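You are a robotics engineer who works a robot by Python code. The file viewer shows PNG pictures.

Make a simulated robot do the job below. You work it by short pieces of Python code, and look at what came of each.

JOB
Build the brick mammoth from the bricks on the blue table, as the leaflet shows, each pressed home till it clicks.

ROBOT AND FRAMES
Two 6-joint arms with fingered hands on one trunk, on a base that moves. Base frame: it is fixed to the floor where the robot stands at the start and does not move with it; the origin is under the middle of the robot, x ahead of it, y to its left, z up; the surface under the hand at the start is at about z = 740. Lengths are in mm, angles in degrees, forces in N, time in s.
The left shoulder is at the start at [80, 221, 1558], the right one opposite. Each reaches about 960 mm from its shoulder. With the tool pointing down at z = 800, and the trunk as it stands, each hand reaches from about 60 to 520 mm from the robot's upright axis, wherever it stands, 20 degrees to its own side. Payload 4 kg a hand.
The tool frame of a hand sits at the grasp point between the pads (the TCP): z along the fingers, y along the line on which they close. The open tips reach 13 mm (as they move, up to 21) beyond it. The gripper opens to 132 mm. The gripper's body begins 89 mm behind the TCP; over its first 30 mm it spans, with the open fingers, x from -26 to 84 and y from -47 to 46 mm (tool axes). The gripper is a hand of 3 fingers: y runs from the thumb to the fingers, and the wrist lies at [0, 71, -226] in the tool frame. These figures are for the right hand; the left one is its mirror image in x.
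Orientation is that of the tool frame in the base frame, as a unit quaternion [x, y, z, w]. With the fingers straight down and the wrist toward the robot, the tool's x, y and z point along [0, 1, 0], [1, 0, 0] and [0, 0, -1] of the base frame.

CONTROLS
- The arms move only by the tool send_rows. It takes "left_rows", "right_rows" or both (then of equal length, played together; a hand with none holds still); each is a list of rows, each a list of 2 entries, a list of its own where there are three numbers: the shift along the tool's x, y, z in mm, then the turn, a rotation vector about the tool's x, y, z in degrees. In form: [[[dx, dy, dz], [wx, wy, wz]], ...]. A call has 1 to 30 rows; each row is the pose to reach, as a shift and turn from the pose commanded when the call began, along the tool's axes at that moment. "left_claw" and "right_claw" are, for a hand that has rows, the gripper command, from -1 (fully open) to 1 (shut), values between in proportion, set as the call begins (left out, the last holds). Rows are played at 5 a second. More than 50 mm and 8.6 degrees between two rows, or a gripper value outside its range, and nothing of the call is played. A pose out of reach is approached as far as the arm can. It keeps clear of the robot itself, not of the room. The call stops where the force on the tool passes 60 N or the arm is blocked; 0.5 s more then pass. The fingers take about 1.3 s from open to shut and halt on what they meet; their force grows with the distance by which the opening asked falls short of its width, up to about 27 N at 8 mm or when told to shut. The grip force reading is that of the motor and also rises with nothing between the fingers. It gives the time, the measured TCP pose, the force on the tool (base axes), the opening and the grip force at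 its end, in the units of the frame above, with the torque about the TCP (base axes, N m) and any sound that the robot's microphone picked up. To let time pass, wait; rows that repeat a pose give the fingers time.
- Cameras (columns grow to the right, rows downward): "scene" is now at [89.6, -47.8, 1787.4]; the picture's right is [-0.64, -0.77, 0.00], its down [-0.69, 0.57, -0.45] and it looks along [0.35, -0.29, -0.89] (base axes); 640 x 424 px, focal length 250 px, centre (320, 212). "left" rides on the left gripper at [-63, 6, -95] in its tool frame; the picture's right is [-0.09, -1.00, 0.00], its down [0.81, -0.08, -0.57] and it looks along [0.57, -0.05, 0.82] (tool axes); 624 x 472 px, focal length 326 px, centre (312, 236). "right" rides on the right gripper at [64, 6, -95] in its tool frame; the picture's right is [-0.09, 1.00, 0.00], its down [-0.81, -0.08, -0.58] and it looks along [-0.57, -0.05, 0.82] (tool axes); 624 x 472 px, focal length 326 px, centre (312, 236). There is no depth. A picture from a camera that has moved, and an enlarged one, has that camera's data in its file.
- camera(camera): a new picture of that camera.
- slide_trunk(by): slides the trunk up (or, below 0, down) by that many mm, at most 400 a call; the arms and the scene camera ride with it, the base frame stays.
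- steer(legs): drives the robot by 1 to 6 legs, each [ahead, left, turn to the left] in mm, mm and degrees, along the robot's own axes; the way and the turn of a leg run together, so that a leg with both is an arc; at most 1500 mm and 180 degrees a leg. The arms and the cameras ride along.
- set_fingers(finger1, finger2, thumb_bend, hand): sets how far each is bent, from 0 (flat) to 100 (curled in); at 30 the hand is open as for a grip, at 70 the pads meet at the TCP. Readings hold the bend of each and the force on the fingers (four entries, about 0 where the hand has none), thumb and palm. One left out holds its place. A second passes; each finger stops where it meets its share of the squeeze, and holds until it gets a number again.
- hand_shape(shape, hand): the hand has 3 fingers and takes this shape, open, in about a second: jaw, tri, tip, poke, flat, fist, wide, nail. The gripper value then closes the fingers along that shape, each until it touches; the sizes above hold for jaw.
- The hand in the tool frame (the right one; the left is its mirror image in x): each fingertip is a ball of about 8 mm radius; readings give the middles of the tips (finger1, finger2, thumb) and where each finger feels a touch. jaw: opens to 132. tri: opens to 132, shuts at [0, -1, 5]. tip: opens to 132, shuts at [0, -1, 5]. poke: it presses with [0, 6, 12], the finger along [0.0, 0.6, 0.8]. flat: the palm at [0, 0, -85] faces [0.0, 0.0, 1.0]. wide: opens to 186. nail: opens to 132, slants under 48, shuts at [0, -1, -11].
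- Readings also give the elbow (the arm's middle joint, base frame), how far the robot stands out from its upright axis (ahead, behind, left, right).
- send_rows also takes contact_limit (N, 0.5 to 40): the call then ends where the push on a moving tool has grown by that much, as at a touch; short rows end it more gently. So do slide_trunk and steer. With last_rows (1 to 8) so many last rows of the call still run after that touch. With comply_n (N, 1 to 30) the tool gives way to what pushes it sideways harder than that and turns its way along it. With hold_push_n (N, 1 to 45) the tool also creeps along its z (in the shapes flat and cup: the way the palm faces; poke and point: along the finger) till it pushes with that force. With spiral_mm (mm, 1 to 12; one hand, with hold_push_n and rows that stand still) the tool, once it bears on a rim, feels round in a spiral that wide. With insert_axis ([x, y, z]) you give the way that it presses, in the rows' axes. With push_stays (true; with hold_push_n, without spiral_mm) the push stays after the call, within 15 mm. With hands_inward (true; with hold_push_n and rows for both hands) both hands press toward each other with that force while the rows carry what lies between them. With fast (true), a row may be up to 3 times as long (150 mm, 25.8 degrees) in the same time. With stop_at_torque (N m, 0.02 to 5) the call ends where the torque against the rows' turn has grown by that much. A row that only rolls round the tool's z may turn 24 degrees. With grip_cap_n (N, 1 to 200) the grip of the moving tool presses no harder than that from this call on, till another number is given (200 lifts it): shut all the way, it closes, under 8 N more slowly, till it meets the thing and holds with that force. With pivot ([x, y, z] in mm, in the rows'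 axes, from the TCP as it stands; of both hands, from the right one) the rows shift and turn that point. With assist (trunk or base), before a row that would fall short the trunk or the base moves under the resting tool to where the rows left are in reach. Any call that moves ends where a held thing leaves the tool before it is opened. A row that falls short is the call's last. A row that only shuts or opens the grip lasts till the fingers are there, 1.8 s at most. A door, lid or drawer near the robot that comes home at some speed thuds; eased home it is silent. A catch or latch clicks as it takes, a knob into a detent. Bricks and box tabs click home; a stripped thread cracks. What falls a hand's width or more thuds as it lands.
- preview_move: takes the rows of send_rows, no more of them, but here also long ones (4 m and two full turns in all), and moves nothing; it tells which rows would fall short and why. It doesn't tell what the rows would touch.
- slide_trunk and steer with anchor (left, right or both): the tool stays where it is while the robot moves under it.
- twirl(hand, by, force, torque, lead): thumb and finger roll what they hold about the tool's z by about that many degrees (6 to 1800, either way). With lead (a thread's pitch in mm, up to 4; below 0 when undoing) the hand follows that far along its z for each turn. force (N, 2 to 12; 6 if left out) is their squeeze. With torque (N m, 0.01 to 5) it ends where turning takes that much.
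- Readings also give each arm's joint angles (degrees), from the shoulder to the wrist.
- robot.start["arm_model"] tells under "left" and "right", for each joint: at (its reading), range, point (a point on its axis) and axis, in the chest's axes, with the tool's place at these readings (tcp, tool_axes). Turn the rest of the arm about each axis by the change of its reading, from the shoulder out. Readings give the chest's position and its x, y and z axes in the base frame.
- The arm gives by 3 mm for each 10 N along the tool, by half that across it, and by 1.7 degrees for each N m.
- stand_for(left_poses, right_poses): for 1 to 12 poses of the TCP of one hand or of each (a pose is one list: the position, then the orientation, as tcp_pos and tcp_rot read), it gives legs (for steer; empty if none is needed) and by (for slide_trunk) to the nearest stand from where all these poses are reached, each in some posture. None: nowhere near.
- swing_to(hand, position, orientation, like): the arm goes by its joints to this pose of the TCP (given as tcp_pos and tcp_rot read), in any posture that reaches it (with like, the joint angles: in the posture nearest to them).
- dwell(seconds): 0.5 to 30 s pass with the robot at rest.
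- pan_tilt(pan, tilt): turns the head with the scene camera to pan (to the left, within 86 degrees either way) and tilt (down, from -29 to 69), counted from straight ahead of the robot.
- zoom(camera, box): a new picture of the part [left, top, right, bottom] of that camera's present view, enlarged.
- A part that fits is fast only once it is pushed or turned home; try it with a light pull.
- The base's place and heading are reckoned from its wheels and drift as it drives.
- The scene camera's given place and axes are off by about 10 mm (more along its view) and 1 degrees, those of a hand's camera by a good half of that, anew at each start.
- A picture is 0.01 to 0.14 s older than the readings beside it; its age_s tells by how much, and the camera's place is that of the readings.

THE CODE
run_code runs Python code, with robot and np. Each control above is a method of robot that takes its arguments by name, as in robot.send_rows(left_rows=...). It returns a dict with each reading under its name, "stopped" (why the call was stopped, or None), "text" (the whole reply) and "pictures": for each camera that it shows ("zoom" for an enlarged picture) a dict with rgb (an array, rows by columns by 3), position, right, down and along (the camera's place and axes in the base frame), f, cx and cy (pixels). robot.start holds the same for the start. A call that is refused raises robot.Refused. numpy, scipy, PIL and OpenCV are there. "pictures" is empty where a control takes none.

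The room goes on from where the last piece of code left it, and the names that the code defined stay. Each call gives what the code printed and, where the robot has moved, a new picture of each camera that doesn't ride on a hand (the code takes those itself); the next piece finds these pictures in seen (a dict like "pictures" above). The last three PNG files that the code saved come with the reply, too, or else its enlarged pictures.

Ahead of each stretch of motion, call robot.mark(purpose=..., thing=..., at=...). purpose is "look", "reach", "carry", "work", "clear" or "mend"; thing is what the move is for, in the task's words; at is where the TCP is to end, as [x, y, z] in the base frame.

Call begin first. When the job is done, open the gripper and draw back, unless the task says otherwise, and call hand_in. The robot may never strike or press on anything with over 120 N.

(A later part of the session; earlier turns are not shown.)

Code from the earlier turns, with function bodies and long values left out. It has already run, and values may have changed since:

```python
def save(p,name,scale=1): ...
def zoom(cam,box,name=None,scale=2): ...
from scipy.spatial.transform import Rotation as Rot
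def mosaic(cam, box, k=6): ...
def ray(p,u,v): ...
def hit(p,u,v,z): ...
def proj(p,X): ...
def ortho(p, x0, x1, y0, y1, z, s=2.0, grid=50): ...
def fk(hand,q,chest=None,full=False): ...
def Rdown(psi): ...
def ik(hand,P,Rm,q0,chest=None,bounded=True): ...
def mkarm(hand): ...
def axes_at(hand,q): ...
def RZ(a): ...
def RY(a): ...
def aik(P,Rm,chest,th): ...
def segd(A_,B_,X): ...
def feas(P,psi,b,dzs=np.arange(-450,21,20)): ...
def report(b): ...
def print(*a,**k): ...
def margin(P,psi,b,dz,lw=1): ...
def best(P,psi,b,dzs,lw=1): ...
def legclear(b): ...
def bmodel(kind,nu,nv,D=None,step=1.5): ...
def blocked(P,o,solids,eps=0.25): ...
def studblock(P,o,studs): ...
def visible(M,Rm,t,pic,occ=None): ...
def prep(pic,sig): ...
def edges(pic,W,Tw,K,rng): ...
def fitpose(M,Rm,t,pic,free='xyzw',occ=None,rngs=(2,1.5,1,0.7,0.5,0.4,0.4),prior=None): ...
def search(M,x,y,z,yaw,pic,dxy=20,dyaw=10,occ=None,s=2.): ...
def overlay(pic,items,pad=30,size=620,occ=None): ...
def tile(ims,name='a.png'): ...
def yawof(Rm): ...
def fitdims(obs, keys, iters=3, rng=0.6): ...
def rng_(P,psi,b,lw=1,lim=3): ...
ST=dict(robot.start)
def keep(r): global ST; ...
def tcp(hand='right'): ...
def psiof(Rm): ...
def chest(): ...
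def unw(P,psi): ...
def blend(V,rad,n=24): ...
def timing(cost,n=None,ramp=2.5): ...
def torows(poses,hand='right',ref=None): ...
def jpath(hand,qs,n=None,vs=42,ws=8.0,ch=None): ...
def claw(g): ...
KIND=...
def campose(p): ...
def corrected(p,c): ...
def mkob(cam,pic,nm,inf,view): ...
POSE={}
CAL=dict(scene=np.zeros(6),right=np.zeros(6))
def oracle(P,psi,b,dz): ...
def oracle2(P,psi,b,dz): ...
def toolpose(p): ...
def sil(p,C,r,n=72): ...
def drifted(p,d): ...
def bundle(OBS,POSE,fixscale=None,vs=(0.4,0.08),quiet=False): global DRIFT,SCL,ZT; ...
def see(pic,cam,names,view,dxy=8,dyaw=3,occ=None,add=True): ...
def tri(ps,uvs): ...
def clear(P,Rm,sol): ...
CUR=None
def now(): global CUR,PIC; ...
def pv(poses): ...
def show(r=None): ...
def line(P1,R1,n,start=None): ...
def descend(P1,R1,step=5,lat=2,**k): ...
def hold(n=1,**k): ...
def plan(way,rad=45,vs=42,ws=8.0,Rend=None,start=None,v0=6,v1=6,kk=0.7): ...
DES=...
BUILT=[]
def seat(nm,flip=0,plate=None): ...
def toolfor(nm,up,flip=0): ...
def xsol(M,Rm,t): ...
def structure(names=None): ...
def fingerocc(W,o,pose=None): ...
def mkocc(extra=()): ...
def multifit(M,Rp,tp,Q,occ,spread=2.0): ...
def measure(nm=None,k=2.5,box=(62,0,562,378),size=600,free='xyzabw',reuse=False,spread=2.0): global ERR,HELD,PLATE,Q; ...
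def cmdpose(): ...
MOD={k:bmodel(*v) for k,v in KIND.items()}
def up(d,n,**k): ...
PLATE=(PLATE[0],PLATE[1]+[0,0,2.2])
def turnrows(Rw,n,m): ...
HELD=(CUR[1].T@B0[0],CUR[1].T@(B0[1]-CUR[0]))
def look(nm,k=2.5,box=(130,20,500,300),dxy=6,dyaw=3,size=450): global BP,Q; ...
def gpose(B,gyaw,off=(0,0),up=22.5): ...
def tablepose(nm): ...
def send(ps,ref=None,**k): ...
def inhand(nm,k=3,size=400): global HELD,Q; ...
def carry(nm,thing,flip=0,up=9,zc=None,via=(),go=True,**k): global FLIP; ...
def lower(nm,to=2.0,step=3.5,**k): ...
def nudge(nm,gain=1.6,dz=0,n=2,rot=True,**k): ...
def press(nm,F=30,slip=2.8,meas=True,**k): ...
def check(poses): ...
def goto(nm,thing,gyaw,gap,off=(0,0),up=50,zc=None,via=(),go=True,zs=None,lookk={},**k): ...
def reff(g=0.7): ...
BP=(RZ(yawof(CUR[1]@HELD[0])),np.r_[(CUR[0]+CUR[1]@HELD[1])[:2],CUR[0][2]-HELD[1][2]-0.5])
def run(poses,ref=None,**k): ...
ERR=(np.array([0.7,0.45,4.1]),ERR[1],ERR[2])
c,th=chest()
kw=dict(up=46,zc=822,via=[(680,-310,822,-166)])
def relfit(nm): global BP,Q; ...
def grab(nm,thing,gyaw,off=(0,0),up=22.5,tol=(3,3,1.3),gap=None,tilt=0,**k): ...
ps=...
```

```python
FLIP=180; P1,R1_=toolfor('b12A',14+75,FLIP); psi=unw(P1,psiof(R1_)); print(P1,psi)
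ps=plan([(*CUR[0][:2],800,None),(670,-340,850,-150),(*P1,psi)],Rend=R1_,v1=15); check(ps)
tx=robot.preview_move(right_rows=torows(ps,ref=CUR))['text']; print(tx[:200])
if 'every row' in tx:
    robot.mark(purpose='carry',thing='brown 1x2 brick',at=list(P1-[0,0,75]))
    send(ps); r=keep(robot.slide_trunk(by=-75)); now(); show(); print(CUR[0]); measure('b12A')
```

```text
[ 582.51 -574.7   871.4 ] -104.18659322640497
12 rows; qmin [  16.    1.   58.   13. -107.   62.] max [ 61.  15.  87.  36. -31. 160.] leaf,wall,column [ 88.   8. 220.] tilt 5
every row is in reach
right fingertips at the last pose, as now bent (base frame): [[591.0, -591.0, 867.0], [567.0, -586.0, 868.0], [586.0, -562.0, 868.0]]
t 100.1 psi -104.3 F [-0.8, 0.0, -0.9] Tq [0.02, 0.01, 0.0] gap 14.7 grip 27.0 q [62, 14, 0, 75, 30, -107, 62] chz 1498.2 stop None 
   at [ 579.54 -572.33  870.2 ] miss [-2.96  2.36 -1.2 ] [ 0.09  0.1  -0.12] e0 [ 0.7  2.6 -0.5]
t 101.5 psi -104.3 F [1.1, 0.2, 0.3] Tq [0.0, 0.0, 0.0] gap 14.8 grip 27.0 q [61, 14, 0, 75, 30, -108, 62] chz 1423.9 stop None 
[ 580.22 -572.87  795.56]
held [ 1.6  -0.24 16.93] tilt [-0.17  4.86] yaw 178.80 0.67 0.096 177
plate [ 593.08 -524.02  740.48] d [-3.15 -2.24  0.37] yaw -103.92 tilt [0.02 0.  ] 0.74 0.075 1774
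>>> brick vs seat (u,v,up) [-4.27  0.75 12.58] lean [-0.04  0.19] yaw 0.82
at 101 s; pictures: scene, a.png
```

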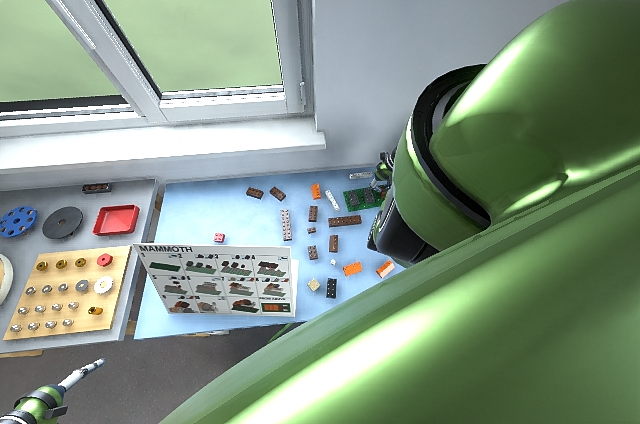

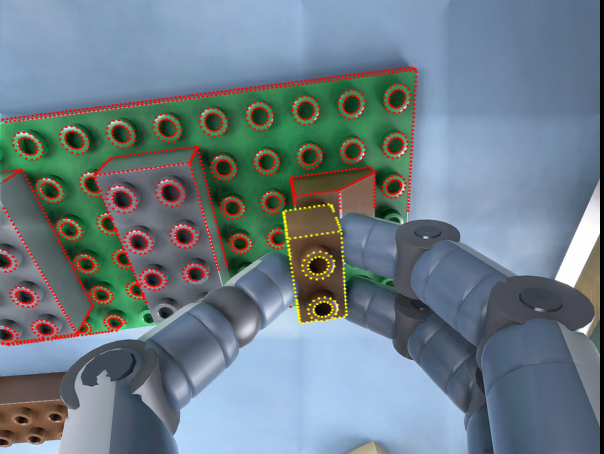

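```python
def lower(nm,to=2.0,step=3.0,**k):
    P1,R1_=toolfor(nm,to,FLIP); big=np.linalg.norm(ERR[0][:2])>2
    if big:
        Pm,_=toolfor(nm,max(7.5,ERR[0][2]-3),FLIP); ps=[(Pm,R1_)]+line(P1,R1_,int(np.ceil((Pm[2]-P1[2])/step)),start=(Pm,R1_)); r=run(ps,**k)
    else: r=descend(P1,R1_,step=step,lat=1,**k)
    measure(nm); return r
def nudge(nm,extra=2.4,dz=0,n=3,rot=True,err=None,**k):
    Rp=PLATE[0]; e=Rp.T@((CUR[0]+tcp()[0])/2-cmdpose()); er=np.array(ERR[0][:2] if err is None else err); d2=-er+0.7*e[:2]-extra*er/np.linalg.norm(er); print('   e',e.round(2),'slide',d2.round(2))
    d=Rp@np.r_[d2,dz]; P1,R1_=toolfor(nm,0,FLIP); rv=Rot.from_matrix(CUR[1].T@R1_).as_rotvec()*(1 if rot else 0)
    rows=[[((CUR[1].T@d)*i/n).round(3).tolist(),(np.degrees(rv)*min(1,2*i/n)).round(3).tolist()] for i in range(1,n+1)]
    r=keep(robot.send_rows(right_rows=rows,pivot=HELD[1].round(2).tolist(),**k)); now(); show(); measure(nm); return r
lower('b12A')
```

```text
t 102.6 psi -105.1 F [0.1, 0.2, 3.4] Tq [-0.03, -0.01, -0.03] gap 14.9 grip 26.8 q [62, 15, 0, 73, 30, -106, 61] chz 1422.5 stop None 
   at [ 579.03 -576.34  786.67] miss [0.6  0.48 1.69] [ 0.16 -0.3   0.02] e0 [-0.6  0.2  0.7]
held [ 2.12 -0.2  16.37] tilt [-1.41  4.78] yaw 178.61 0.66 0.066 165
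plate [ 594.69 -523.94  740.4 ] d [ 1.61  0.09 -0.08] yaw -103.87 tilt [-0.11  0.04] 0.76 0.079 1633
>>> brick vs seat (u,v,up) [-0.2  -0.47  4.32] lean [ 0.12 -1.36] yaw 0.25
at 103 s; pictures: scene, a.png
```

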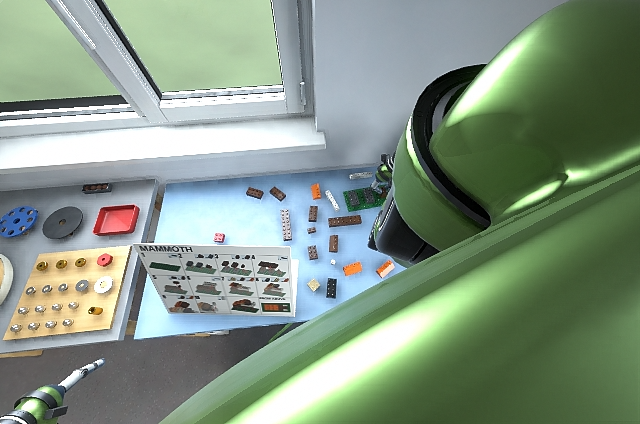

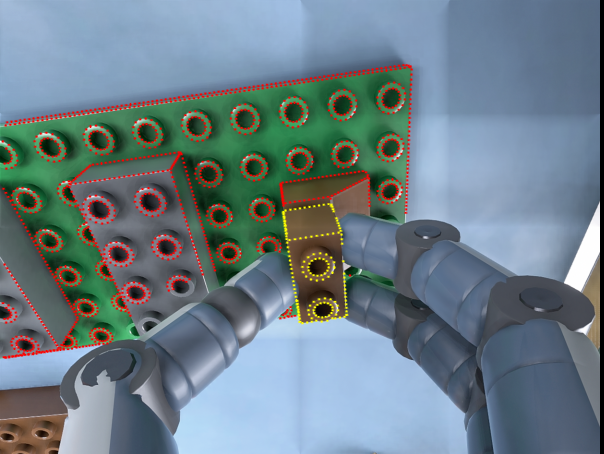

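```python
robot.mark(purpose='work',thing='press the brown 1x2 brick home',at=list(toolfor('b12A',0,FLIP)[0]))
press('b12A',F=14)
```

```text
t 104.4 psi -105.1 F [0.1, 1.2, 6.4] Tq [0.02, 0.0, 0.01] gap 14.7 grip 26.6 q [62, 15, 0, 72, 30, -105, 61] chz 1422.2 stop None ['heard: click']
held [ 2.04 -0.39 15.92] tilt [-0.46  4.8 ] yaw 178.72 0.69 0.059 167
plate [ 592.34 -523.93  739.91] d [-2.35  0.   -0.49] yaw -104.21 tilt [0.03 0.1 ] 0.77 0.078 1560
>>> brick vs seat (u,v,up) [-0.13  0.47  0.49] lean [ 0.17 -0.5 ] yaw 0.39
at 104 s; pictures: scene, a.png
```

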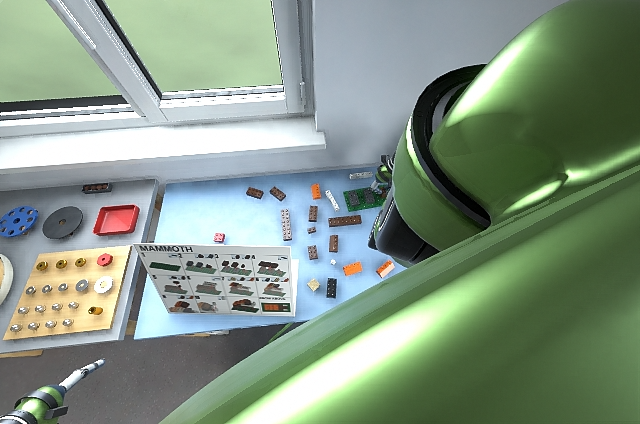

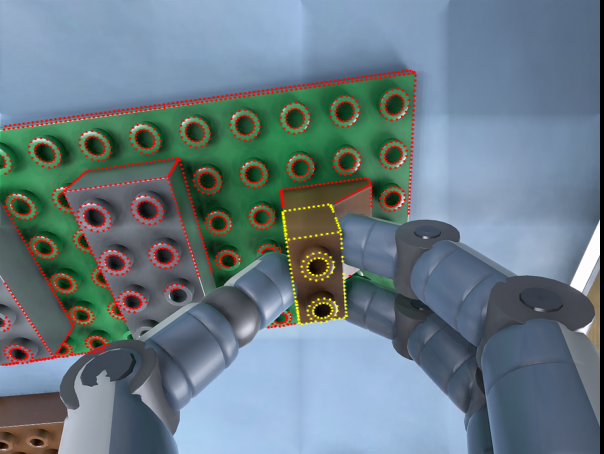

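```python
BUILT.append('b12A')
kw=dict(up=46,zc=825,zs=835,via=[(600,-440,840,-25),(655,-300,835,70)],ws=8.45,v0=10,v1=7,kk=0.9)
ps=goto('b24B','brown 2x4 brick',90,54,go=False,**kw)
print(np.array([np.r_[p,psiof(r),np.degrees(np.arccos(min(1,-r[2,2])))] for p,r in ps])[::2].round())
```

```text
30 rows; qmin [  -2.   -5.   59.  -41. -111.  -93.] max [ 62.  23. 106.  31. -79.  60.] leaf,wall,column [ 26.   6. 176.] tilt 29
right hand would fall short: row 24 (row 24: joint 5 at its end (1 is at the shoulder); short by 19.0 mm and 333.0 degrees; another posture of the arm reaches the last pose; with assist the robot looks for a place from which the rows are in reach)
[[ 577. -577.  795. -105.    8.]
 [ 581. -556.  831.  -95.   17.]
 [ 585. -529.  837.  -80.   22.]
 [ 590. -501.  838.  -64.   26.]
 [ 595. -473.  839.  -46.   28.]
 [ 601. -446.  839.  -28.   29.]
 [ 609. -419.  839.   -9.   29.]
 [ 618. -394.  838.    8.   27.]
 [ 627. -370.  838.   25.   24.]
 [ 637. -346.  837.   41.   20.]
 [ 647. -322.  836.   55.   14.]
 [ 664. -296.  834.   70.    9.]
 [ 695. -262.  831.   86.    4.]
 [ 737. -223.  828.  102.    1.]
 [ 768. -194.  797.  114.    0.]]
at 104 s; pictures: scene
```

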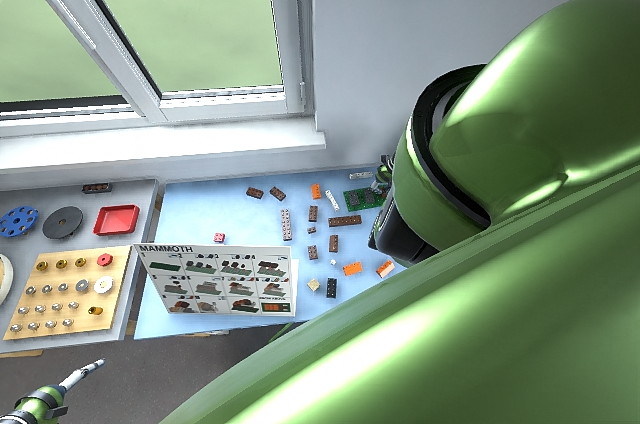

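```python
def torows(poses,hand='right',ref=None):
    P,Rm=ref or tcp(hand); out=[]; prev=np.zeros(3)
    for p,r in poses:
        v=np.degrees(Rot.from_matrix(Rm.T@r).as_rotvec()); a=np.linalg.norm(v)
        if a>1e-6:
            v2=v*(1-360/a)
            if np.linalg.norm(v2-prev)<np.linalg.norm(v-prev): v=v2
        prev=v; out.append([(Rm.T@(p-P)).round(3).tolist(),v.round(3).tolist()])
    return out
rows=torows(ps,ref=CUR); print(np.linalg.norm(np.diff([r[1] for r in rows],axis=0),axis=1).round(1))
tx=robot.preview_move(right_rows=rows)['text']; print(tx[:250])
if 'every row' in tx: goto('b24B','brown 2x4 brick',90,54,**kw)
```

```text
[7.4 8.1 8.3 8.3 8.3 8.3 8.3 8.3 8.3 8.3 8.3 8.3 8.3 8.3 8.4 8.5 8.5 8.5 8.6 8.7 8.7 8.8 8.8 8.5 8.4 8.3 8.3 4.  0.4]
every row is in reach
right fingertips at the last pose, as now bent (base frame): [[753.0, -186.0, 781.0], [774.0, -175.0, 781.0], [774.0, -204.0, 783.0]]
30 rows; qmin [  -2.   -5.   59.  -41. -111.  -93.] max [ 62.  23. 106.  31. -79.  60.] leaf,wall,column [ 26.   6. 176.] tilt 29
t 111.5 psi 114.8 F [0.0, 0.6, 0.8] Tq [0.0, -0.02, -0.02] gap 52.9 grip 0.1 q [-2, 22, 0, 61, -40, -80, -92] chz 1424.4 stop None 
   at [ 767.14 -193.88  785.88] miss [-1.26 -1.06 -0.22] [-0.14  0.16 -0.03] e0 [-0.6  0.2  0.7]
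b24B [ 765.48 -191.85  739.08] yaw 24.80 d [-2.9  1. ] 0.76 0.079 428
at 112 s; pictures: scene, a.png
```

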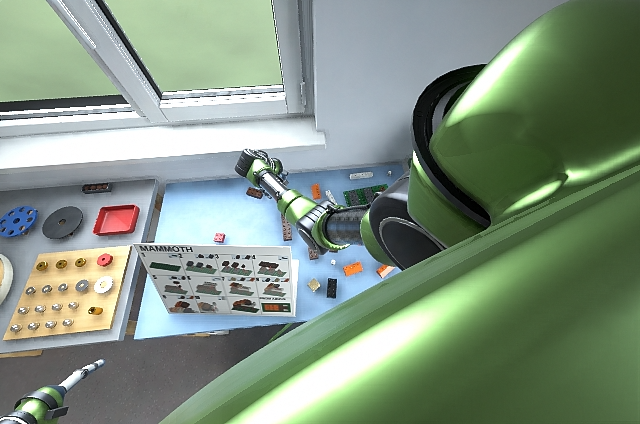

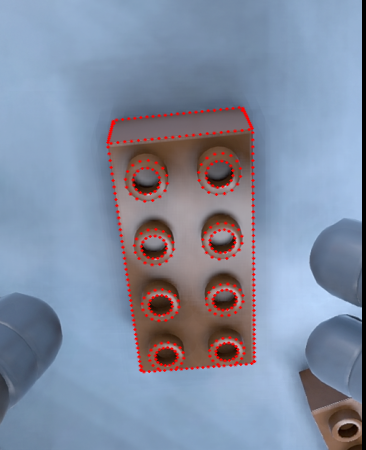

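```python
def flipfor(nm,psi):
    fl=(0,) if KIND[nm][0]=='slope' else (0,90,180,270) if KIND[nm][1]==KIND[nm][2] else (0,180)
    return min(fl,key=lambda f:abs((psiof(toolfor(nm,0,f)[1])-psi+180)%360-180))
def carry(nm,thing,psi0,up=10,zc=None,zs=None,via=(),go=True,**k):
    global FLIP
    FLIP=flipfor(nm,psi0); P1,R1_=toolfor(nm,up,FLIP); psi=unw(P1,psiof(R1_)); zc=zc or max(835,P1[2]+40)
    ps=plan([(*CUR[0][:2],zs or zc,None),*via,(*P1[:2],zc,psi),(*P1,psi)],Rend=R1_,**k); check(ps)
    tx=robot.preview_move(right_rows=torows(ps[:30],ref=CUR))['text'].split('\n')[0]
    if not go or 'every row' not in tx: print('psi',psi,tx[:260]); return ps
    robot.mark(purpose='carry',thing=thing,at=list(P1)); r=send(ps,ref=reff(1.0))
    if not r['stopped']: measure(nm)
if grab('b24B','brown 2x4 brick',90,up=19,tol=(3,3,2))>0.6:
    carry('b24B','brown 2x4 brick',76,zs=805,via=[(690,-290,840,95)])
```

```text
t 113.2 psi 114.8 F [0.6, -0.6, -0.7] Tq [0.0, 0.0, -0.04] gap 52.9 grip 0.0 q [-3, 23, 0, 55, -41, -76, -88] chz 1424.4 stop None 
   at [ 767.12 -192.55  759.74] miss [ 1.64 -0.7   1.66] [ 0.15 -0.36 -0.07] e0 [-0.8 -1.4 -1. ]
   to go (tool axes) [-0.39  1.28  0.6 ] 0.78
t 114.9 psi 114.8 F [0.5, 0.1, 0.1] Tq [-0.03, 0.01, 0.02] gap 27.5 grip 27.3 q [-3, 23, 0, 55, -41, -76, -88] chz 1424.4 stop None 
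   at [ 766.88 -192.52  759.32] tips [[12.4, 21.3, 5.1], [-12.0, 22.0, 4.9], [-0.4, -21.1, 2.1]] ff [14.2, 12.9, 0.0, 0.0, 27.0, 0.0] [[11.6, 15.7, 5.4], [-11.9, 16.7, 5.1], [-0.8, -14.5, 2.5]]
held [-0.81  0.43 18.21] tilt [0.   2.26] yaw 178.62 0.77 0.065 420
13 rows; qmin [ -2.   3.  55. -41. -97. -96.] max [ 33.  24.  95. -38. -76. -88.] leaf,wall,column [ 27.  10. 229.] tilt 2
t 118.6 psi 74.5 F [1.0, 0.2, -0.3] Tq [0.0, 0.03, 0.0] gap 27.3 grip 26.9 q [33, 3, 0, 89, -38, -90, -94] chz 1422.5 stop None 
   at [ 608.24 -464.87  793.91] miss [ 1.25 -2.18  0.33] [-0.1   0.16 -0.04] e0 [ 0.3 -1.7  0.2]
held [-0.65  0.25 17.92] tilt [-0.18  2.37] yaw 178.64 0.79 0.066 420
plate [ 595.25 -524.52  739.01] d [ 2.91 -0.59 -0.9 ] yaw -103.60 tilt [-0.02 -0.18] 0.73 0.072 1538
>>> brick vs seat (u,v,up) [ 1.99 -0.77 11.19] lean [-0.52  0.3 ] yaw -0.67
at 119 s; pictures: scene, a.png
```

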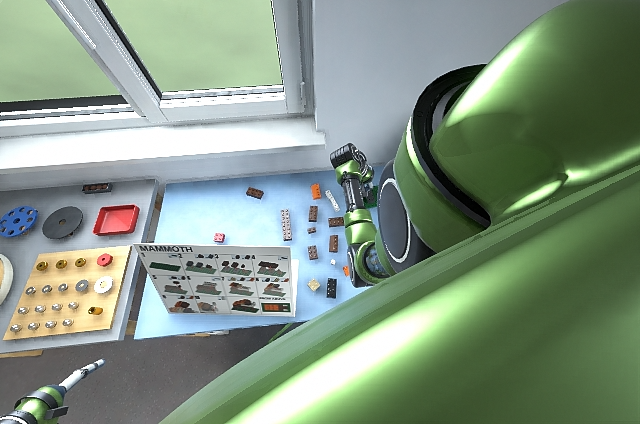

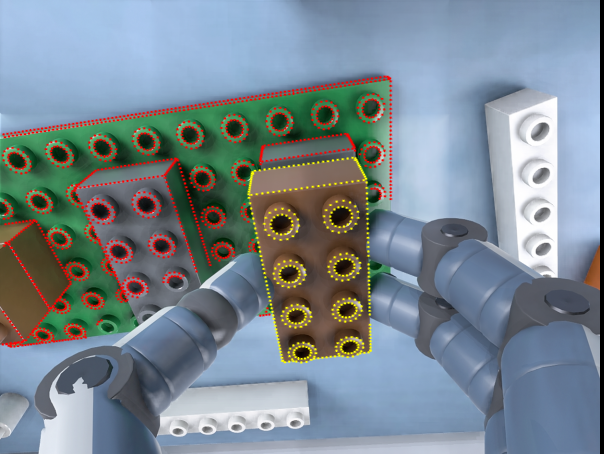

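```python
lower('b24B')
```

```text
t 119.8 psi 75.4 F [-1.5, -0.8, 4.2] Tq [-0.03, 0.04, -0.03] gap 27.4 grip 26.6 q [33, 3, 0, 88, -37, -88, -94] chz 1423.1 stop None 
   at [ 608.06 -462.38  788.06] miss [-1.28  0.85  3.35] [0.24 0.16 0.25] e0 [ 0.2 -1.6  1. ]
held [-0.58  0.17 17.62] tilt [-0.15  2.83] yaw 178.74 0.76 0.067 420
plate [ 594.18 -524.79  740.54] d [-1.07 -0.27  1.53] yaw -103.51 tilt [-0.   -0.19] 0.74 0.07 1388
>>> brick vs seat (u,v,up) [-1.03 -0.53  4.11] lean [-0.27  0.17] yaw 0.05
at 120 s; pictures: scene, a.png
```

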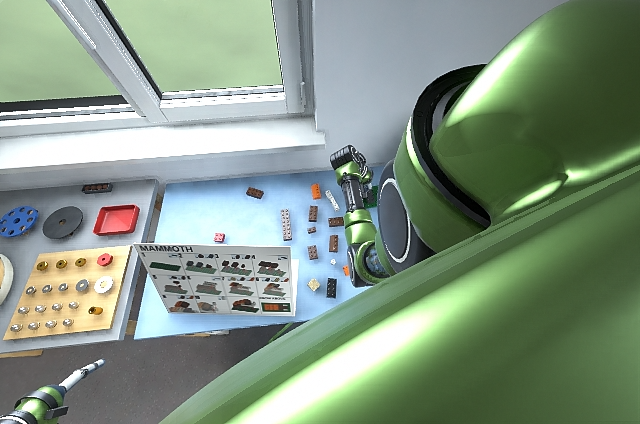

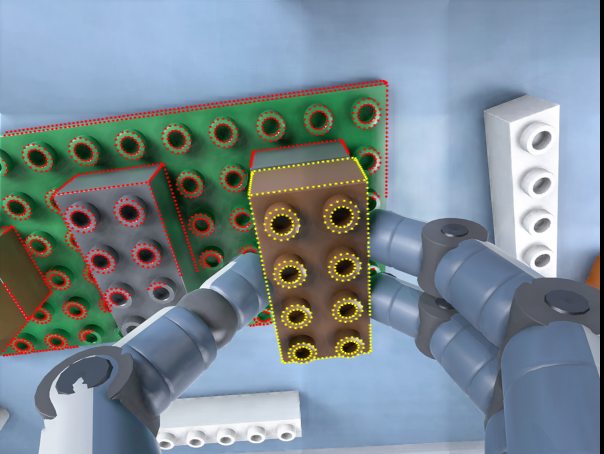

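```python
def engaged(): return ERR[0][2]<3.75 and np.linalg.norm(ERR[0][:2])<0.55 and abs(ERR[2])<0.8
robot.mark(purpose='work',thing='press the brown 2x4 brick home',at=list(toolfor('b24B',0,FLIP)[0]))
nudge('b24B')
if engaged(): print(press('b24B',F=30))
```

```text
e [-0.1  -0.74  3.2 ] slide [3.09 1.1 ]
t 121.0 psi 75.3 F [-0.7, 1.0, 3.3] Tq [0.0, 0.04, -0.02] gap 27.4 grip 27.0 q [34, 2, 0, 88, -37, -87, -94] chz 1422.7 stop None 
held [-0.51  0.31 17.73] tilt [-0.71  2.46] yaw 178.78 0.75 0.064 419
plate [ 595.58 -528.3   741.35] d [ 1.4  -3.51  0.81] yaw -103.44 tilt [-0.02 -0.07] 0.73 0.072 1393
>>> brick vs seat (u,v,up) [ 0.01 -0.05  3.43] lean [0.49 0.14] yaw 0.04
t 123.0 psi 75.4 F [0.8, 0.0, 5.9] Tq [0.05, 0.01, -0.01] gap 30.9 grip 27.0 q [34, 2, 0, 88, -37, -87, -93] chz 1422.3 stop None ['heard: click']
held [-0.44  0.73 16.36] tilt [-0.84  3.  ] yaw 178.79 0.79 0.07 420
plate [ 595.21 -528.12  740.95] d [-0.37  0.18 -0.4 ] yaw -103.40 tilt [ 0.07 -0.13] 0.74 0.073 1320
>>> brick vs seat (u,v,up) [ 0.02 -0.1   0.08] lean [0.06 0.18] yaw 0.04
True
at 123 s; pictures: scene, a.png
```

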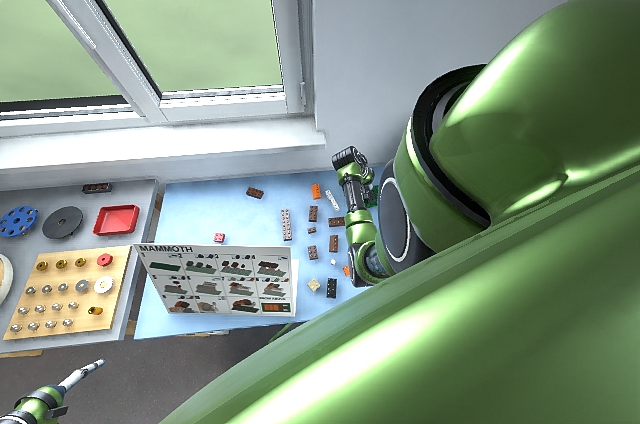

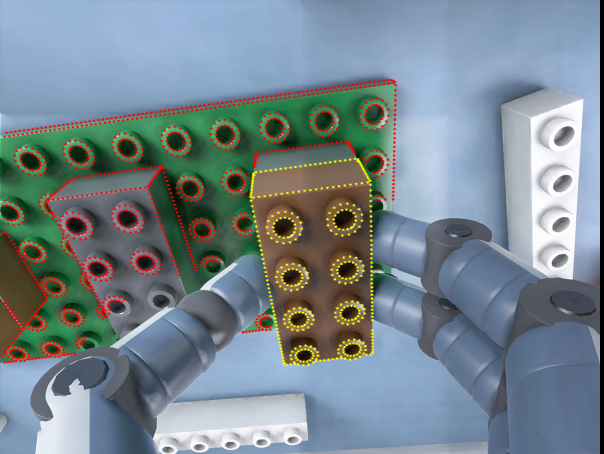

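```python
BUILT.append('b24B'); POSE['b24C'][:2]+=[-3,1.5]
kw=dict(up=45,off=(-5,12),zc=812,zs=840,via=[(700,-280,835,115)])
ps=goto('b24C','far brown 2x4 brick',90,54,go=False,**kw)
c,th=chest(); print([np.round(clear(p,r,aik(p,r,c,th))).tolist() for p,r in ps[-7:]])
```

```text
15 rows; qmin [  -9.    3.   47.  -41.  -93. -107.] max [ 34.  31.  96. -37. -67. -94.] leaf,wall,column [ 17.  10. 229.] tilt 3
every row is in reach
[[29.0, 32.0], [21.0, 27.0], [17.0, 21.0], [21.0, 16.0], [31.0, 12.0], [37.0, 10.0], [40.0, 10.0]]
at 123 s; pictures: scene
```

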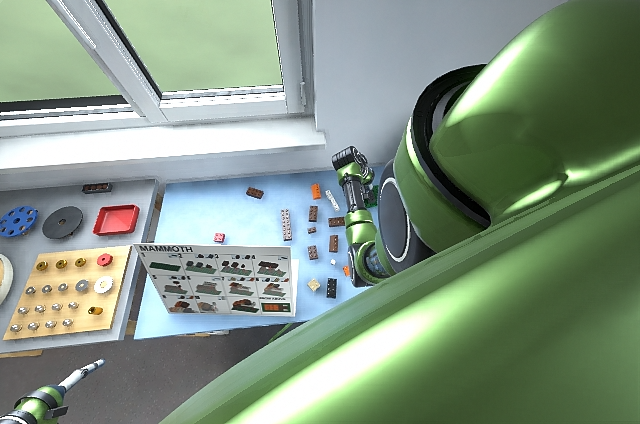

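```python
kw=dict(up=45,off=(-5,12),zc=800,zs=840,via=[(715,-305,822,110)])
ps=goto('b24C','far brown 2x4 brick',90,54,go=False,**kw)
for p,r in ps[4:]:
    s=aik(p,r,c,th); print(p.round(),s[1].round(),s[2].round(),np.round(clear(p,r,s)))
z=zoom('scene',[100,220,330,330],'a.png',1.3)
```

```text
15 rows; qmin [  -9.    3.   47.  -41.  -92. -104.] max [ 34.  31.  94. -37. -67. -94.] leaf,wall,column [ 21.  10. 230.] tilt 3
every row is in reach
[ 659. -391.  832.] [ 314. -286. 1053.] [ 655. -330. 1060.] [87. 43.]
[ 681. -358.  828.] [ 326. -280. 1055.] [ 670. -296. 1056.] [73. 31.]
[ 702. -325.  824.] [ 339. -274. 1059.] [ 683. -264. 1052.] [60. 22.]
[ 720. -290.  820.] [ 353. -265. 1063.] [ 695. -230. 1048.] [47. 17.]
[ 736. -254.  816.] [ 368. -255. 1068.] [ 706. -195. 1043.] [35. 15.]
[ 751. -217.  813.] [ 383. -242. 1075.] [ 715. -160. 1039.] [26. 13.]
[ 765. -181.  809.] [ 400. -227. 1084.] [ 725. -126. 1035.] [21. 13.]
[ 780. -144.  805.] [ 419. -210. 1096.] [ 735.  -91. 1031.] [23. 11.]
[ 791. -117.  799.] [ 435. -196. 1109.] [ 742.  -66. 1025.] [30. 10.]
[ 796. -105.  792.] [ 445. -188. 1117.] [ 746.  -55. 1018.] [36. 10.]
[ 797. -102.  785.] [ 449. -185. 1121.] [ 747.  -53. 1011.] [40. 10.]
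at 123 s; pictures: scene, a.png
```

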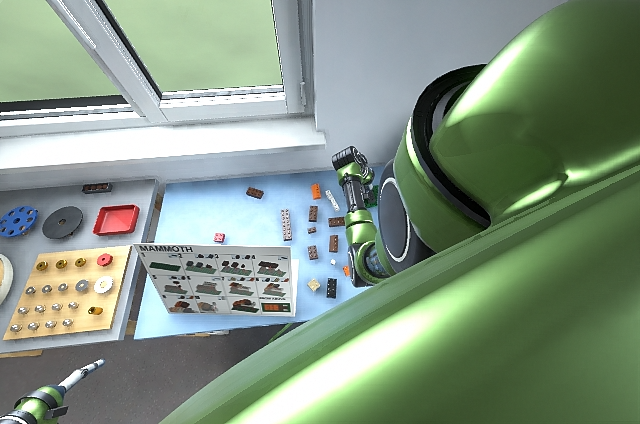

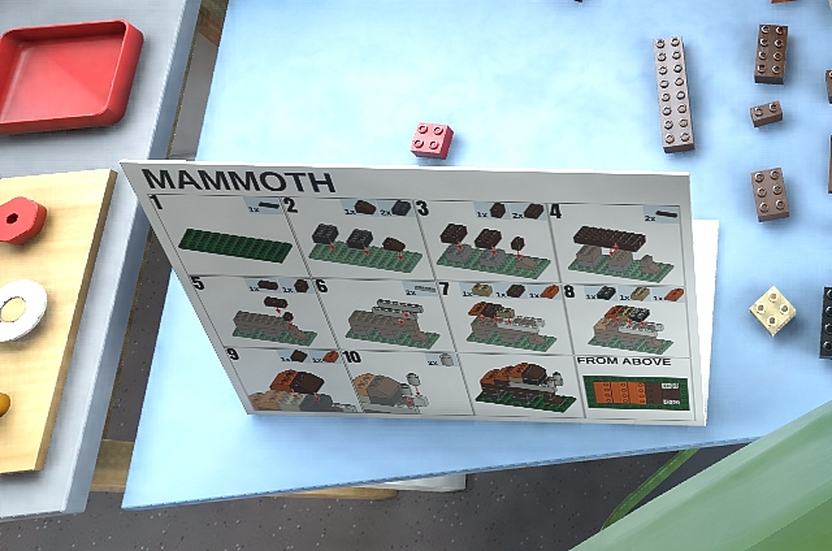

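```python
goto('b24C','far brown 2x4 brick',90,54,**kw)
def descend(P1,R1,step=5,lat=2,**k):
    P,Rm=CUR; P1=np.asarray(P1,float); n=max(2,int(np.ceil(abs(P1[2]-P[2])/step))); ps=line(P1,R1,n); lt=line(P1,R1,min(lat,n))
    ps=[(np.r_[lt[min(i,len(lt)-1)][0][:2],p[2]],lt[min(i,len(lt)-1)][1]) for i,(p,r) in enumerate(ps)]
    return run(ps,**k)
P1,R1_=gpose(BP,90,(-4,0),19); print(CUR[1].T@(P1-CUR[0])); c,th=chest(); s=aik(P1,R1_,c,th); print(s[0],clear(P1,R1_,s))
```

```text
15 rows; qmin [  -9.    3.   47.  -41.  -92. -104.] max [ 34.  31.  94. -37. -67. -94.] leaf,wall,column [ 21.  10. 230.] tilt 3
t 126.8 psi 135.6 F [-0.1, 0.2, -0.2] Tq [0.01, 0.0, -0.01] gap 53.3 grip 0.0 q [-10, 30, 0, 47, -40, -67, -99] chz 1423.4 stop None 
   at [ 798.54 -101.27  784.17] miss [ 1.13  0.53 -0.93] [-0.25  0.54 -0.01] e0 [ 0.2 -1.6  1. ]
b24C [ 810.4  -106.05  740.64] yaw 45.85 d [0.9 0.6] 0.81 0.074 436
[ -1.1  -11.92  24.47]
[ -8.23  35.8    0.    33.07 -43.68 -59.3  -93.17] ((61.02736312305461), (5.966481391419563))
at 127 s; pictures: scene, a.png
```

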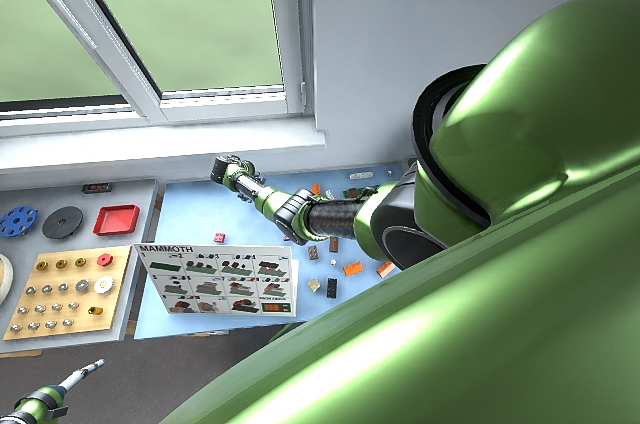

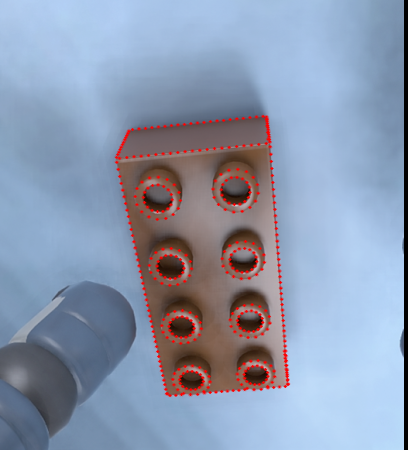

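```python
if grab('b24C','far brown 2x4 brick',90,up=19,tol=(3,4,2))>0.6:
    ps=carry('b24C','far brown 2x4 brick',76,zs=772,via=[(795,-112,797,133),(715,-305,825,108)],zc=845,rad=[10,30,60,40])
```

```text
t 128.9 psi 135.5 F [0.2, 0.7, -0.3] Tq [-0.02, 0.01, -0.01] gap 53.3 grip 0.1 q [-9, 36, 0, 34, -43, -60, -93] chz 1423.4 stop None 
   at [ 811.29 -106.95  760.18] miss [ 0.89 -0.91  0.54] [-0.01 -0.11 -0.15] e0 [-1.1  0.3  1.1]
   to go (tool axes) [0.39 0.87 1.09] 0.74
t 130.8 psi 135.5 F [-0.9, 0.7, -0.2] Tq [0.0, 0.07, -0.01] gap 28.6 grip 26.6 q [-9, 36, 0, 34, -43, -60, -93] chz 1423.4 stop None 
   at [ 811.27 -106.86  760.17] tips [[11.6, 19.4, 4.3], [-11.5, 20.9, 5.8], [-0.7, -21.8, 3.1]] ff [13.2, 12.8, 0.1, 0.1, 26.0, 0.0] [[10.7, 14.3, 4.5], [-11.2, 16.4, 4.6], [-0.3, -16.6, 3.7]]
held [ 0.32 -0.55 19.04] tilt [-0.3   2.17] yaw 179.48 0.76 0.069 415
16 rows; qmin [  -8.    4.   35.  -43.  -89. -106.] max [ 42.  35.  94. -37. -61. -94.] leaf,wall,column [ 21.   0. 239.] tilt 2
t 135.0 psi 76.2 F [0.5, 0.0, -0.6] Tq [-0.03, -0.02, 0.0] gap 28.6 grip 27.3 q [42, 4, 0, 87, -37, -82, -102] chz 1423.3 stop None 
   at [ 595.19 -528.97  793.62] miss [-0.25 -0.49 -1.97] [0.08 0.02 0.25] e0 [ 0.9 -0.  -0. ]
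held [ 0.35 -0.77 18.84] tilt [-0.39  2.34] yaw 179.47 0.79 0.068 416
plate [ 595.13 -529.77  740.01] d [-0.08 -1.64 -0.93] yaw -103.87 tilt [ 0.42 -0.07] 0.26 0.12 1781
>>> brick vs seat (u,v,up) [-0.77 -0.68  9.15] lean [ 0.05 -0.2 ] yaw 0.73
at 135 s; pictures: scene, a.png
```

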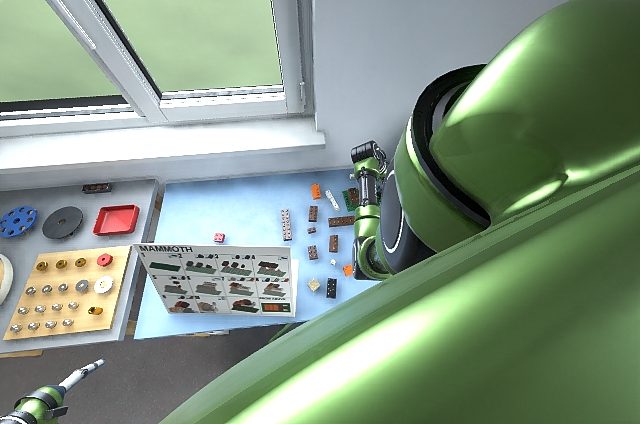

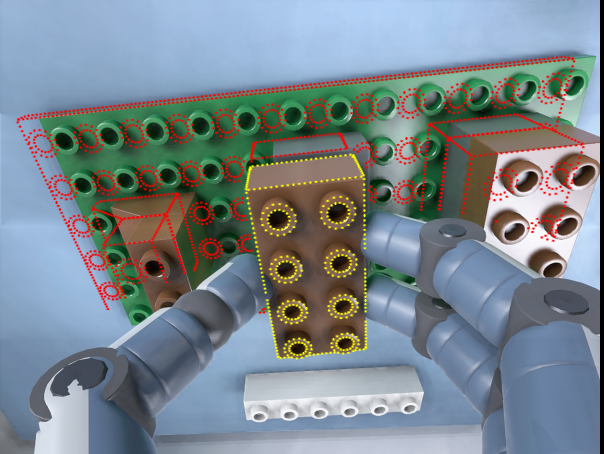

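```python
def multifit(M,Rp,tp,Q,occ,spread=2.0):
    best=None
    cand=[(0,0)]+[(r*np.cos(a),r*np.sin(a)) for r,n in ((2.5,6),(5,10),(8,16),(11,20)) for a in np.arange(n)*2*np.pi/n]
    for dx,dy in cand:
        R_,t_,inf=fitpose(M,RZ(yawof(Rp)),tp+[dx,dy,0],Q,free='xyw',occ=occ,rngs=(2,1.5,1))
        R_,t_,inf=fitpose(M,R_,t_,Q,free='xyzw',occ=occ,rngs=(1.2,.8,.5))
        if best is None or inf['inl']>best[2]['inl']: best=(R_,t_,inf)
        if inf['inl']>0.6: break
    return best
PLATE=(RZ(-103.4),np.array([597.,-520.5,740.5])); measure('b24C',reuse=True)
```

```text
held [ 0.36 -0.76 18.83] tilt [-0.41  2.33] yaw 179.48 0.8 0.066 416
plate [ 596.89 -522.61  740.14] d [-0.11 -2.11 -0.36] yaw -103.81 tilt [ 0.14 -0.14] 0.64 0.084 1775
>>> brick vs seat (u,v,up) [ 6.51 -0.54  9.05] lean [-0.07  0.08] yaw 0.67
at 135 s; pictures: a.png
```

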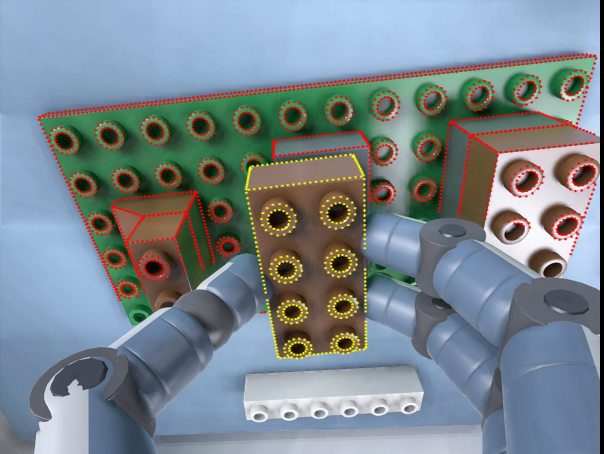

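```python
def lower(nm,to=2.0,step=3.0,**k):
    P1,R1_=toolfor(nm,to,FLIP); d=np.linalg.norm(ERR[0][:2])
    if d>2:
        Pm,_=toolfor(nm,max(7.5,ERR[0][2]-3),FLIP); ps=[(Pm,R1_)]*(2 if d>3.5 else 1)+line(P1,R1_,int(np.ceil((Pm[2]-P1[2])/step)),start=(Pm,R1_)); r=run(ps,**k)
    else: r=descend(P1,R1_,step=step,lat=1,**k)
    measure(nm); return r
lower('b24C')
```

```text
t 136.1 psi 75.4 F [-1.6, -0.9, 2.4] Tq [-0.02, 0.02, 0.01] gap 28.9 grip 26.9 q [41, 4, 0, 86, -37, -83, -100] chz 1423.3 stop None 
   at [ 596.88 -523.65  787.76] miss [-0.34 -0.87  1.17] [-0.1   0.17 -0.26] e0 [ 0.7 -1.8  0.2]
held [ 0.37 -0.87 18.69] tilt [-0.48  1.96] yaw 179.26 0.8 0.068 415
plate [ 596.55 -523.74  739.66] d [-0.34 -1.13 -0.48] yaw -103.91 tilt [ 0.12 -0.09] 0.65 0.084 1738
>>> brick vs seat (u,v,up) [-0.07 -0.11  3.79] lean [0.28 0.23] yaw 0.06
at 136 s; pictures: scene, a.png
```

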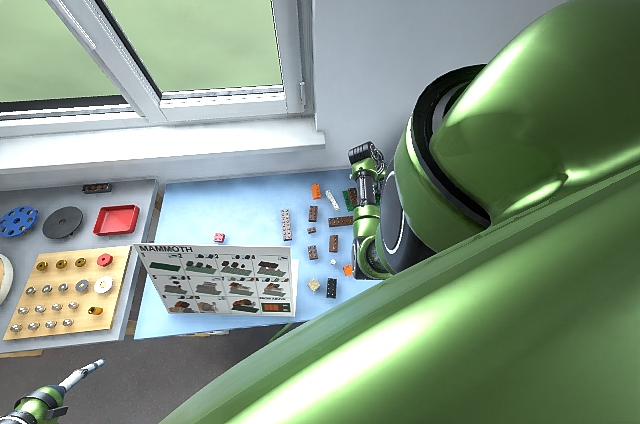

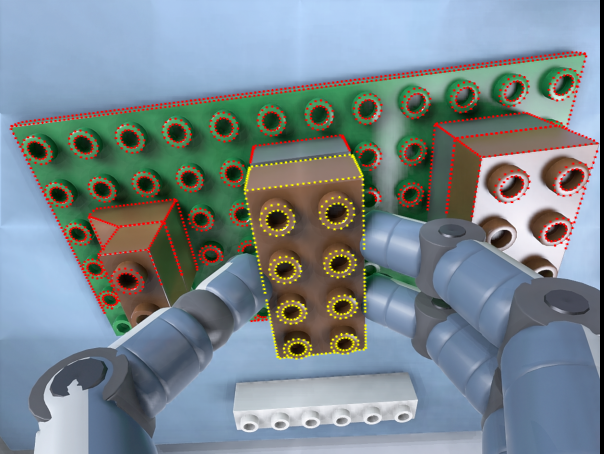

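```python
robot.mark(purpose='work',thing='press the brown 2x4 brick home',at=list(toolfor('b24C',0,FLIP)[0]))
print(press('b24C',F=30))
```

```text
t 138.1 psi 75.6 F [-0.6, -2.2, 5.3] Tq [-0.03, 0.0, 0.03] gap 30.2 grip 26.8 q [42, 4, 0, 85, -37, -82, -100] chz 1423.0 stop None ['heard: click']
held [ 0.46 -0.48 17.83] tilt [-0.57  2.41] yaw 179.38 0.77 0.069 416
plate [ 596.77 -522.91  740.31] d [0.22 0.83 0.65] yaw -103.98 tilt [ 0.06 -0.12] 0.6 0.078 1673
>>> brick vs seat (u,v,up) [-0.08 -0.12  0.15] lean [0.03 0.15] yaw 0.09
True
at 138 s; pictures: scene, a.png
```

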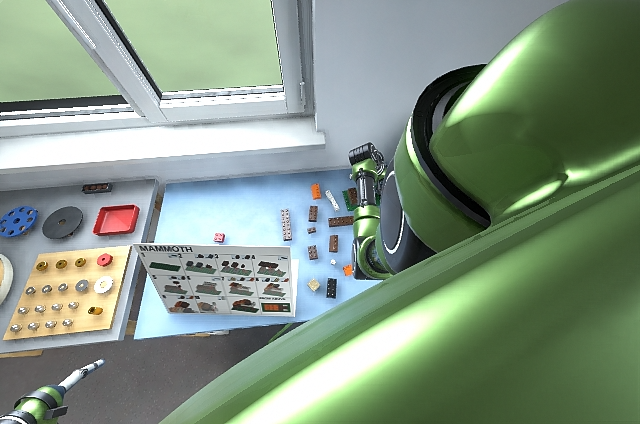

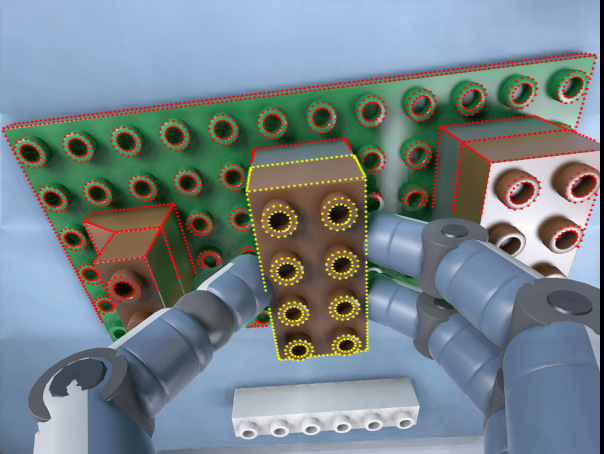

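```python
occ=mkocc([(MOD['b24C'],CUR[1]@HELD[0],CUR[0]+CUR[1]@HELD[1])]); Ms=structure()
def sub(M,sel): 
    m=dict(M); m.update(P=M['P'][sel],T=M['T'][sel],K=M['K'][sel]); return m
Rp,tp,inf=fitpose(sub(Ms,Ms['P'][:,2]<11),*PLATE,Q,free='xyzabw',occ=occ,rngs=(.6,.4,.4)); print(tp,inf['inl'],inf['rms'])
for nm in ('b24B','b12A'):
    Rs,ts=seat(nm,0,(Rp,tp)); Rm,t,inf=fitpose(MOD[nm],Rs,ts,Q,free='xyz',occ=occ,rngs=(1,.6,.4,.4)); print(nm,Rp.T@(t-ts),inf['inl'],inf['rms'])
BUILT.append('b24C'); DES.update(b28B=(-16,-16,2,0),b28A=(-16,16,2,0))
robot.mark(purpose='clear',thing='brown 2x4 brick',at=list(CUR[0]+[0,0,88]))
up(3,1,right_claw=claw(41))
r=keep(robot.slide_trunk(by=85)); now(); show(); print(CUR[0])
POSE['b28B'][:2]+=[-2,1]
def goto(nm,thing,gyaw,gap,off=(0,0),up=50,zc=None,via=(),go=True,zs=None,lookk={},**k):
    f=max(0,ST['right_ft_force'][2]); ref=reff(1.0)
    P1,R1_=gpose(tablepose(nm),gyaw,off,up); psi=unw(P1,psiof(R1_)); zc=zc or 840; zs=CUR[0][2]+75 if zs is None else zs
    k.setdefault('kk',0.45); k.setdefault('v0',7); k.setdefault('v1',8); k.setdefault('rad',35)
    ps=plan(([(*ref[0][:2],zs,None)] if zs else [])+[*via,(*P1[:2],zc,psi),(*P1,psi)],start=ref,**k); check(ps)
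    tx=robot.preview_move(right_rows=torows(ps[:30],ref=ref))['text'].split('\n')[0]
    if not go or 'every row' not in tx: print('psi',psi,tx[:260]); return ps
    robot.mark(purpose='reach',thing=thing,at=list(P1)); r=send(ps,ref=ref,right_claw=claw(gap))
    if not r['stopped']: look(nm,**lookk)
kw=dict(off=(-16,0),zs=0,zc=835,via=[(600,-400,865,-30)],up=48)
ps=goto('b28B','first brown 2x8 brick',-90,54,go=False,**kw)
```

```text
[ 596.77 -522.9   740.34] 0.68 0.069
b24B [-0.49  0.52 -0.64] 0.5 0.088
b12A [-0.04  0.28 -0.3 ] 0.58 0.117
t 139.0 psi 75.4 F [-0.8, -0.7, -0.7] Tq [-0.01, 0.02, 0.0] gap 37.4 grip 0.0 q [42, 4, 0, 86, -37, -82, -100] chz 1423.2 stop None 
   at [ 596.08 -523.52  785.3 ]
t 140.7 psi 75.4 F [1.2, -0.2, 0.2] Tq [-0.01, -0.01, -0.02] gap 40.6 grip 0.1 q [42, 4, 0, 86, -37, -83, -100] chz 1505.0 stop None 
[ 597.37 -523.79  869.24]
26 rows; qmin [   7.   -5.   79.  -38. -111.  -92.] max [ 40.   6.  94.  41. -64. 102.] leaf,wall,column [ 70.  92. 181.] tilt 20
psi -106.79171029741575 every row is in reach
at 141 s; pictures: scene
```

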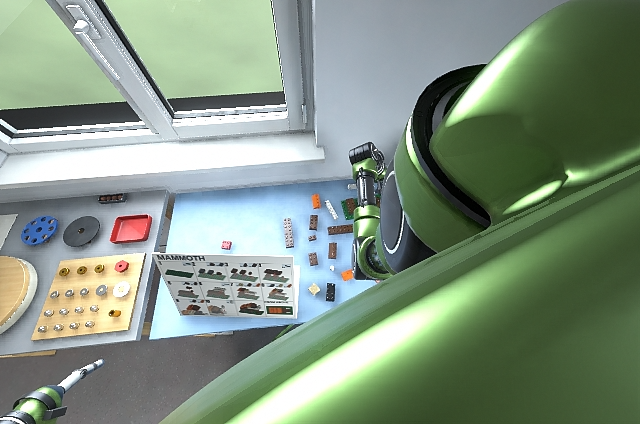

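```python
goto('b28B','first brown 2x8 brick',-90,54,lookk=dict(box=(130,0,500,330)),**kw)
def relfit(nm):
    global Q,BP
    box=[208,100,416,310] if max(KIND[nm][1:])<5 and not relfit.wide else [120,20,520,340]
    Q=corrected(mosaic('right',box,k=2.5),CAL['right']); x,y=BP[1][:2]; rd=nm[0]=='r'
    Rm,t=search(MOD[nm],x,y,BP[1][2],yawof(BP[0]),Q,dxy=4,dyaw=0)
    Rm,t,inf=fitpose(MOD[nm],Rm,t,Q,free='xyz' if rd else 'xyzw',occ=mkocc()); BP=(Rm,t); return inf['inl']
relfit.wide=False
def inhand(nm,k=3,size=400):
    global HELD,Q
    box=[208,90,416,330] if max(KIND[nm][1:])<5 and not relfit.wide else [100,10,520,350]
    Q=corrected(mosaic('right',box,k=k),CAL['right']); P,Rt=CUR; Rm,t=BP; best=None
    for dy in (0,-2,2):
        o=fitpose(MOD[nm],Rm,t+Rt[:,1]*dy,Q,free='xyzab' if nm[0]=='r' else 'xyzabw',occ=mkocc(),rngs=(2.5,2,1.5,1,0.7,0.5,0.4,0.4))
        if best is None or o[2]['inl']>best[2]['inl']: best=o
        if o[2]['inl']>0.7: break
    Rm,t,inf=best; HELD=(Rt.T@Rm,Rt.T@(t-P))
    print('held',HELD[1].round(2),'tilt',(HELD[0][:2,2]*57.3).round(2),'yaw %.2f'%yawof(HELD[0]),inf['inl'],inf['rms'],inf['n'])
    tile([overlay(Q,[(MOD[nm],Rm,t)],size=size,pad=100,occ=mkocc())]); return inf['inl']
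def carry(nm,thing,psi0,up=11,zc=None,zs=None,via=(),go=True,**k):
    global FLIP
    FLIP=flipfor(nm,psi0); P1,R1_=toolfor(nm,up,FLIP); psi=unw(P1,psiof(R1_)); zc=zc or P1[2]+50
    k.setdefault('kk',0.45); k.setdefault('v0',8); k.setdefault('v1',6); k.setdefault('rad',35)
    ps=plan([(*CUR[0][:2],zs or max(840,zc-15),None),*via,(*P1[:2],zc,psi),(*P1,psi)],Rend=R1_,**k); check(ps)
    tx=robot.preview_move(right_rows=torows(ps[:30],ref=CUR))['text'].split('\n')[0]
    if not go or 'every row' not in tx: print('psi',psi,tx[:260]); return ps
    robot.mark(purpose='carry',thing=thing,at=list(P1)); r=send(ps,ref=reff(1.0))
    if not r['stopped']: measure(nm)
if grab('b28B','first brown 2x8 brick',-90,off=(-16,0),up=20,tol=(3,4,2))>0.6:
    ps=carry('b28B','first brown 2x8 brick',166,via=[(600,-370,870,-140)],go=False)
```

```text
26 rows; qmin [   7.   -5.   79.  -38. -111.  -92.] max [ 40.   6.  94.  41. -64. 102.] leaf,wall,column [ 70.  92. 181.] tilt 20
t 146.3 psi -106.8 F [0.0, -0.9, -0.3] Tq [-0.02, 0.02, 0.02] gap 53.5 grip 0.1 q [6, -4, 0, 81, 40, -64, 101] chz 1505.0 stop None 
   at [ 604.23 -163.51  789.58] miss [-1.45  2.6   1.48] [-0.39 -0.25  0.02] e0 [-0.1  0.3  0.4]
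b28B [ 620.09 -170.81  739.74] yaw -16.67 d [-0.9 -0.1] 0.84 0.064 642
t 148.1 psi -106.9 F [-0.6, 0.2, 0.0] Tq [0.03, 0.01, -0.01] gap 53.5 grip 0.1 q [7, -2, 0, 73, 43, -61, 96] chz 1505.0 stop None 
   at [ 604.78 -166.04  760.63] miss [0.02 0.18 0.89] [ 0.29 -0.09 -0.16] e0 [-1.4  1.2  1.4]
   to go (tool axes) [0.33 0.88 0.13] 0.86
t 149.8 psi -106.9 F [-0.9, -0.4, 1.0] Tq [0.02, -0.02, 0.03] gap 28.2 grip 26.9 q [7, -2, 0, 73, 43, -61, 96] chz 1505.0 stop None 
   at [ 604.65 -166.15  760.25] tips [[11.9, 21.9, 5.7], [-12.4, 23.0, 4.6], [-0.4, -19.8, 2.5]] ff [13.3, 13.3, 0.0, 0.0, 26.6, 0.1] [[11.7, 16.9, 5.1], [-11.6, 17.9, 5.1], [0.3, -15.1, 3.2]]
held [16.55  0.77 18.56] tilt [-0.11  3.15] yaw 0.22 0.87 0.057 615
18 rows; qmin [  8.  -8.  75.  16. -74.  97.] max [ 49.  -2.  98.  42. -48. 153.] leaf,wall,column [ 64.  81. 158.] tilt 3
psi -193.75635920253623 every row is in reach
at 150 s; pictures: scene, a.png
```

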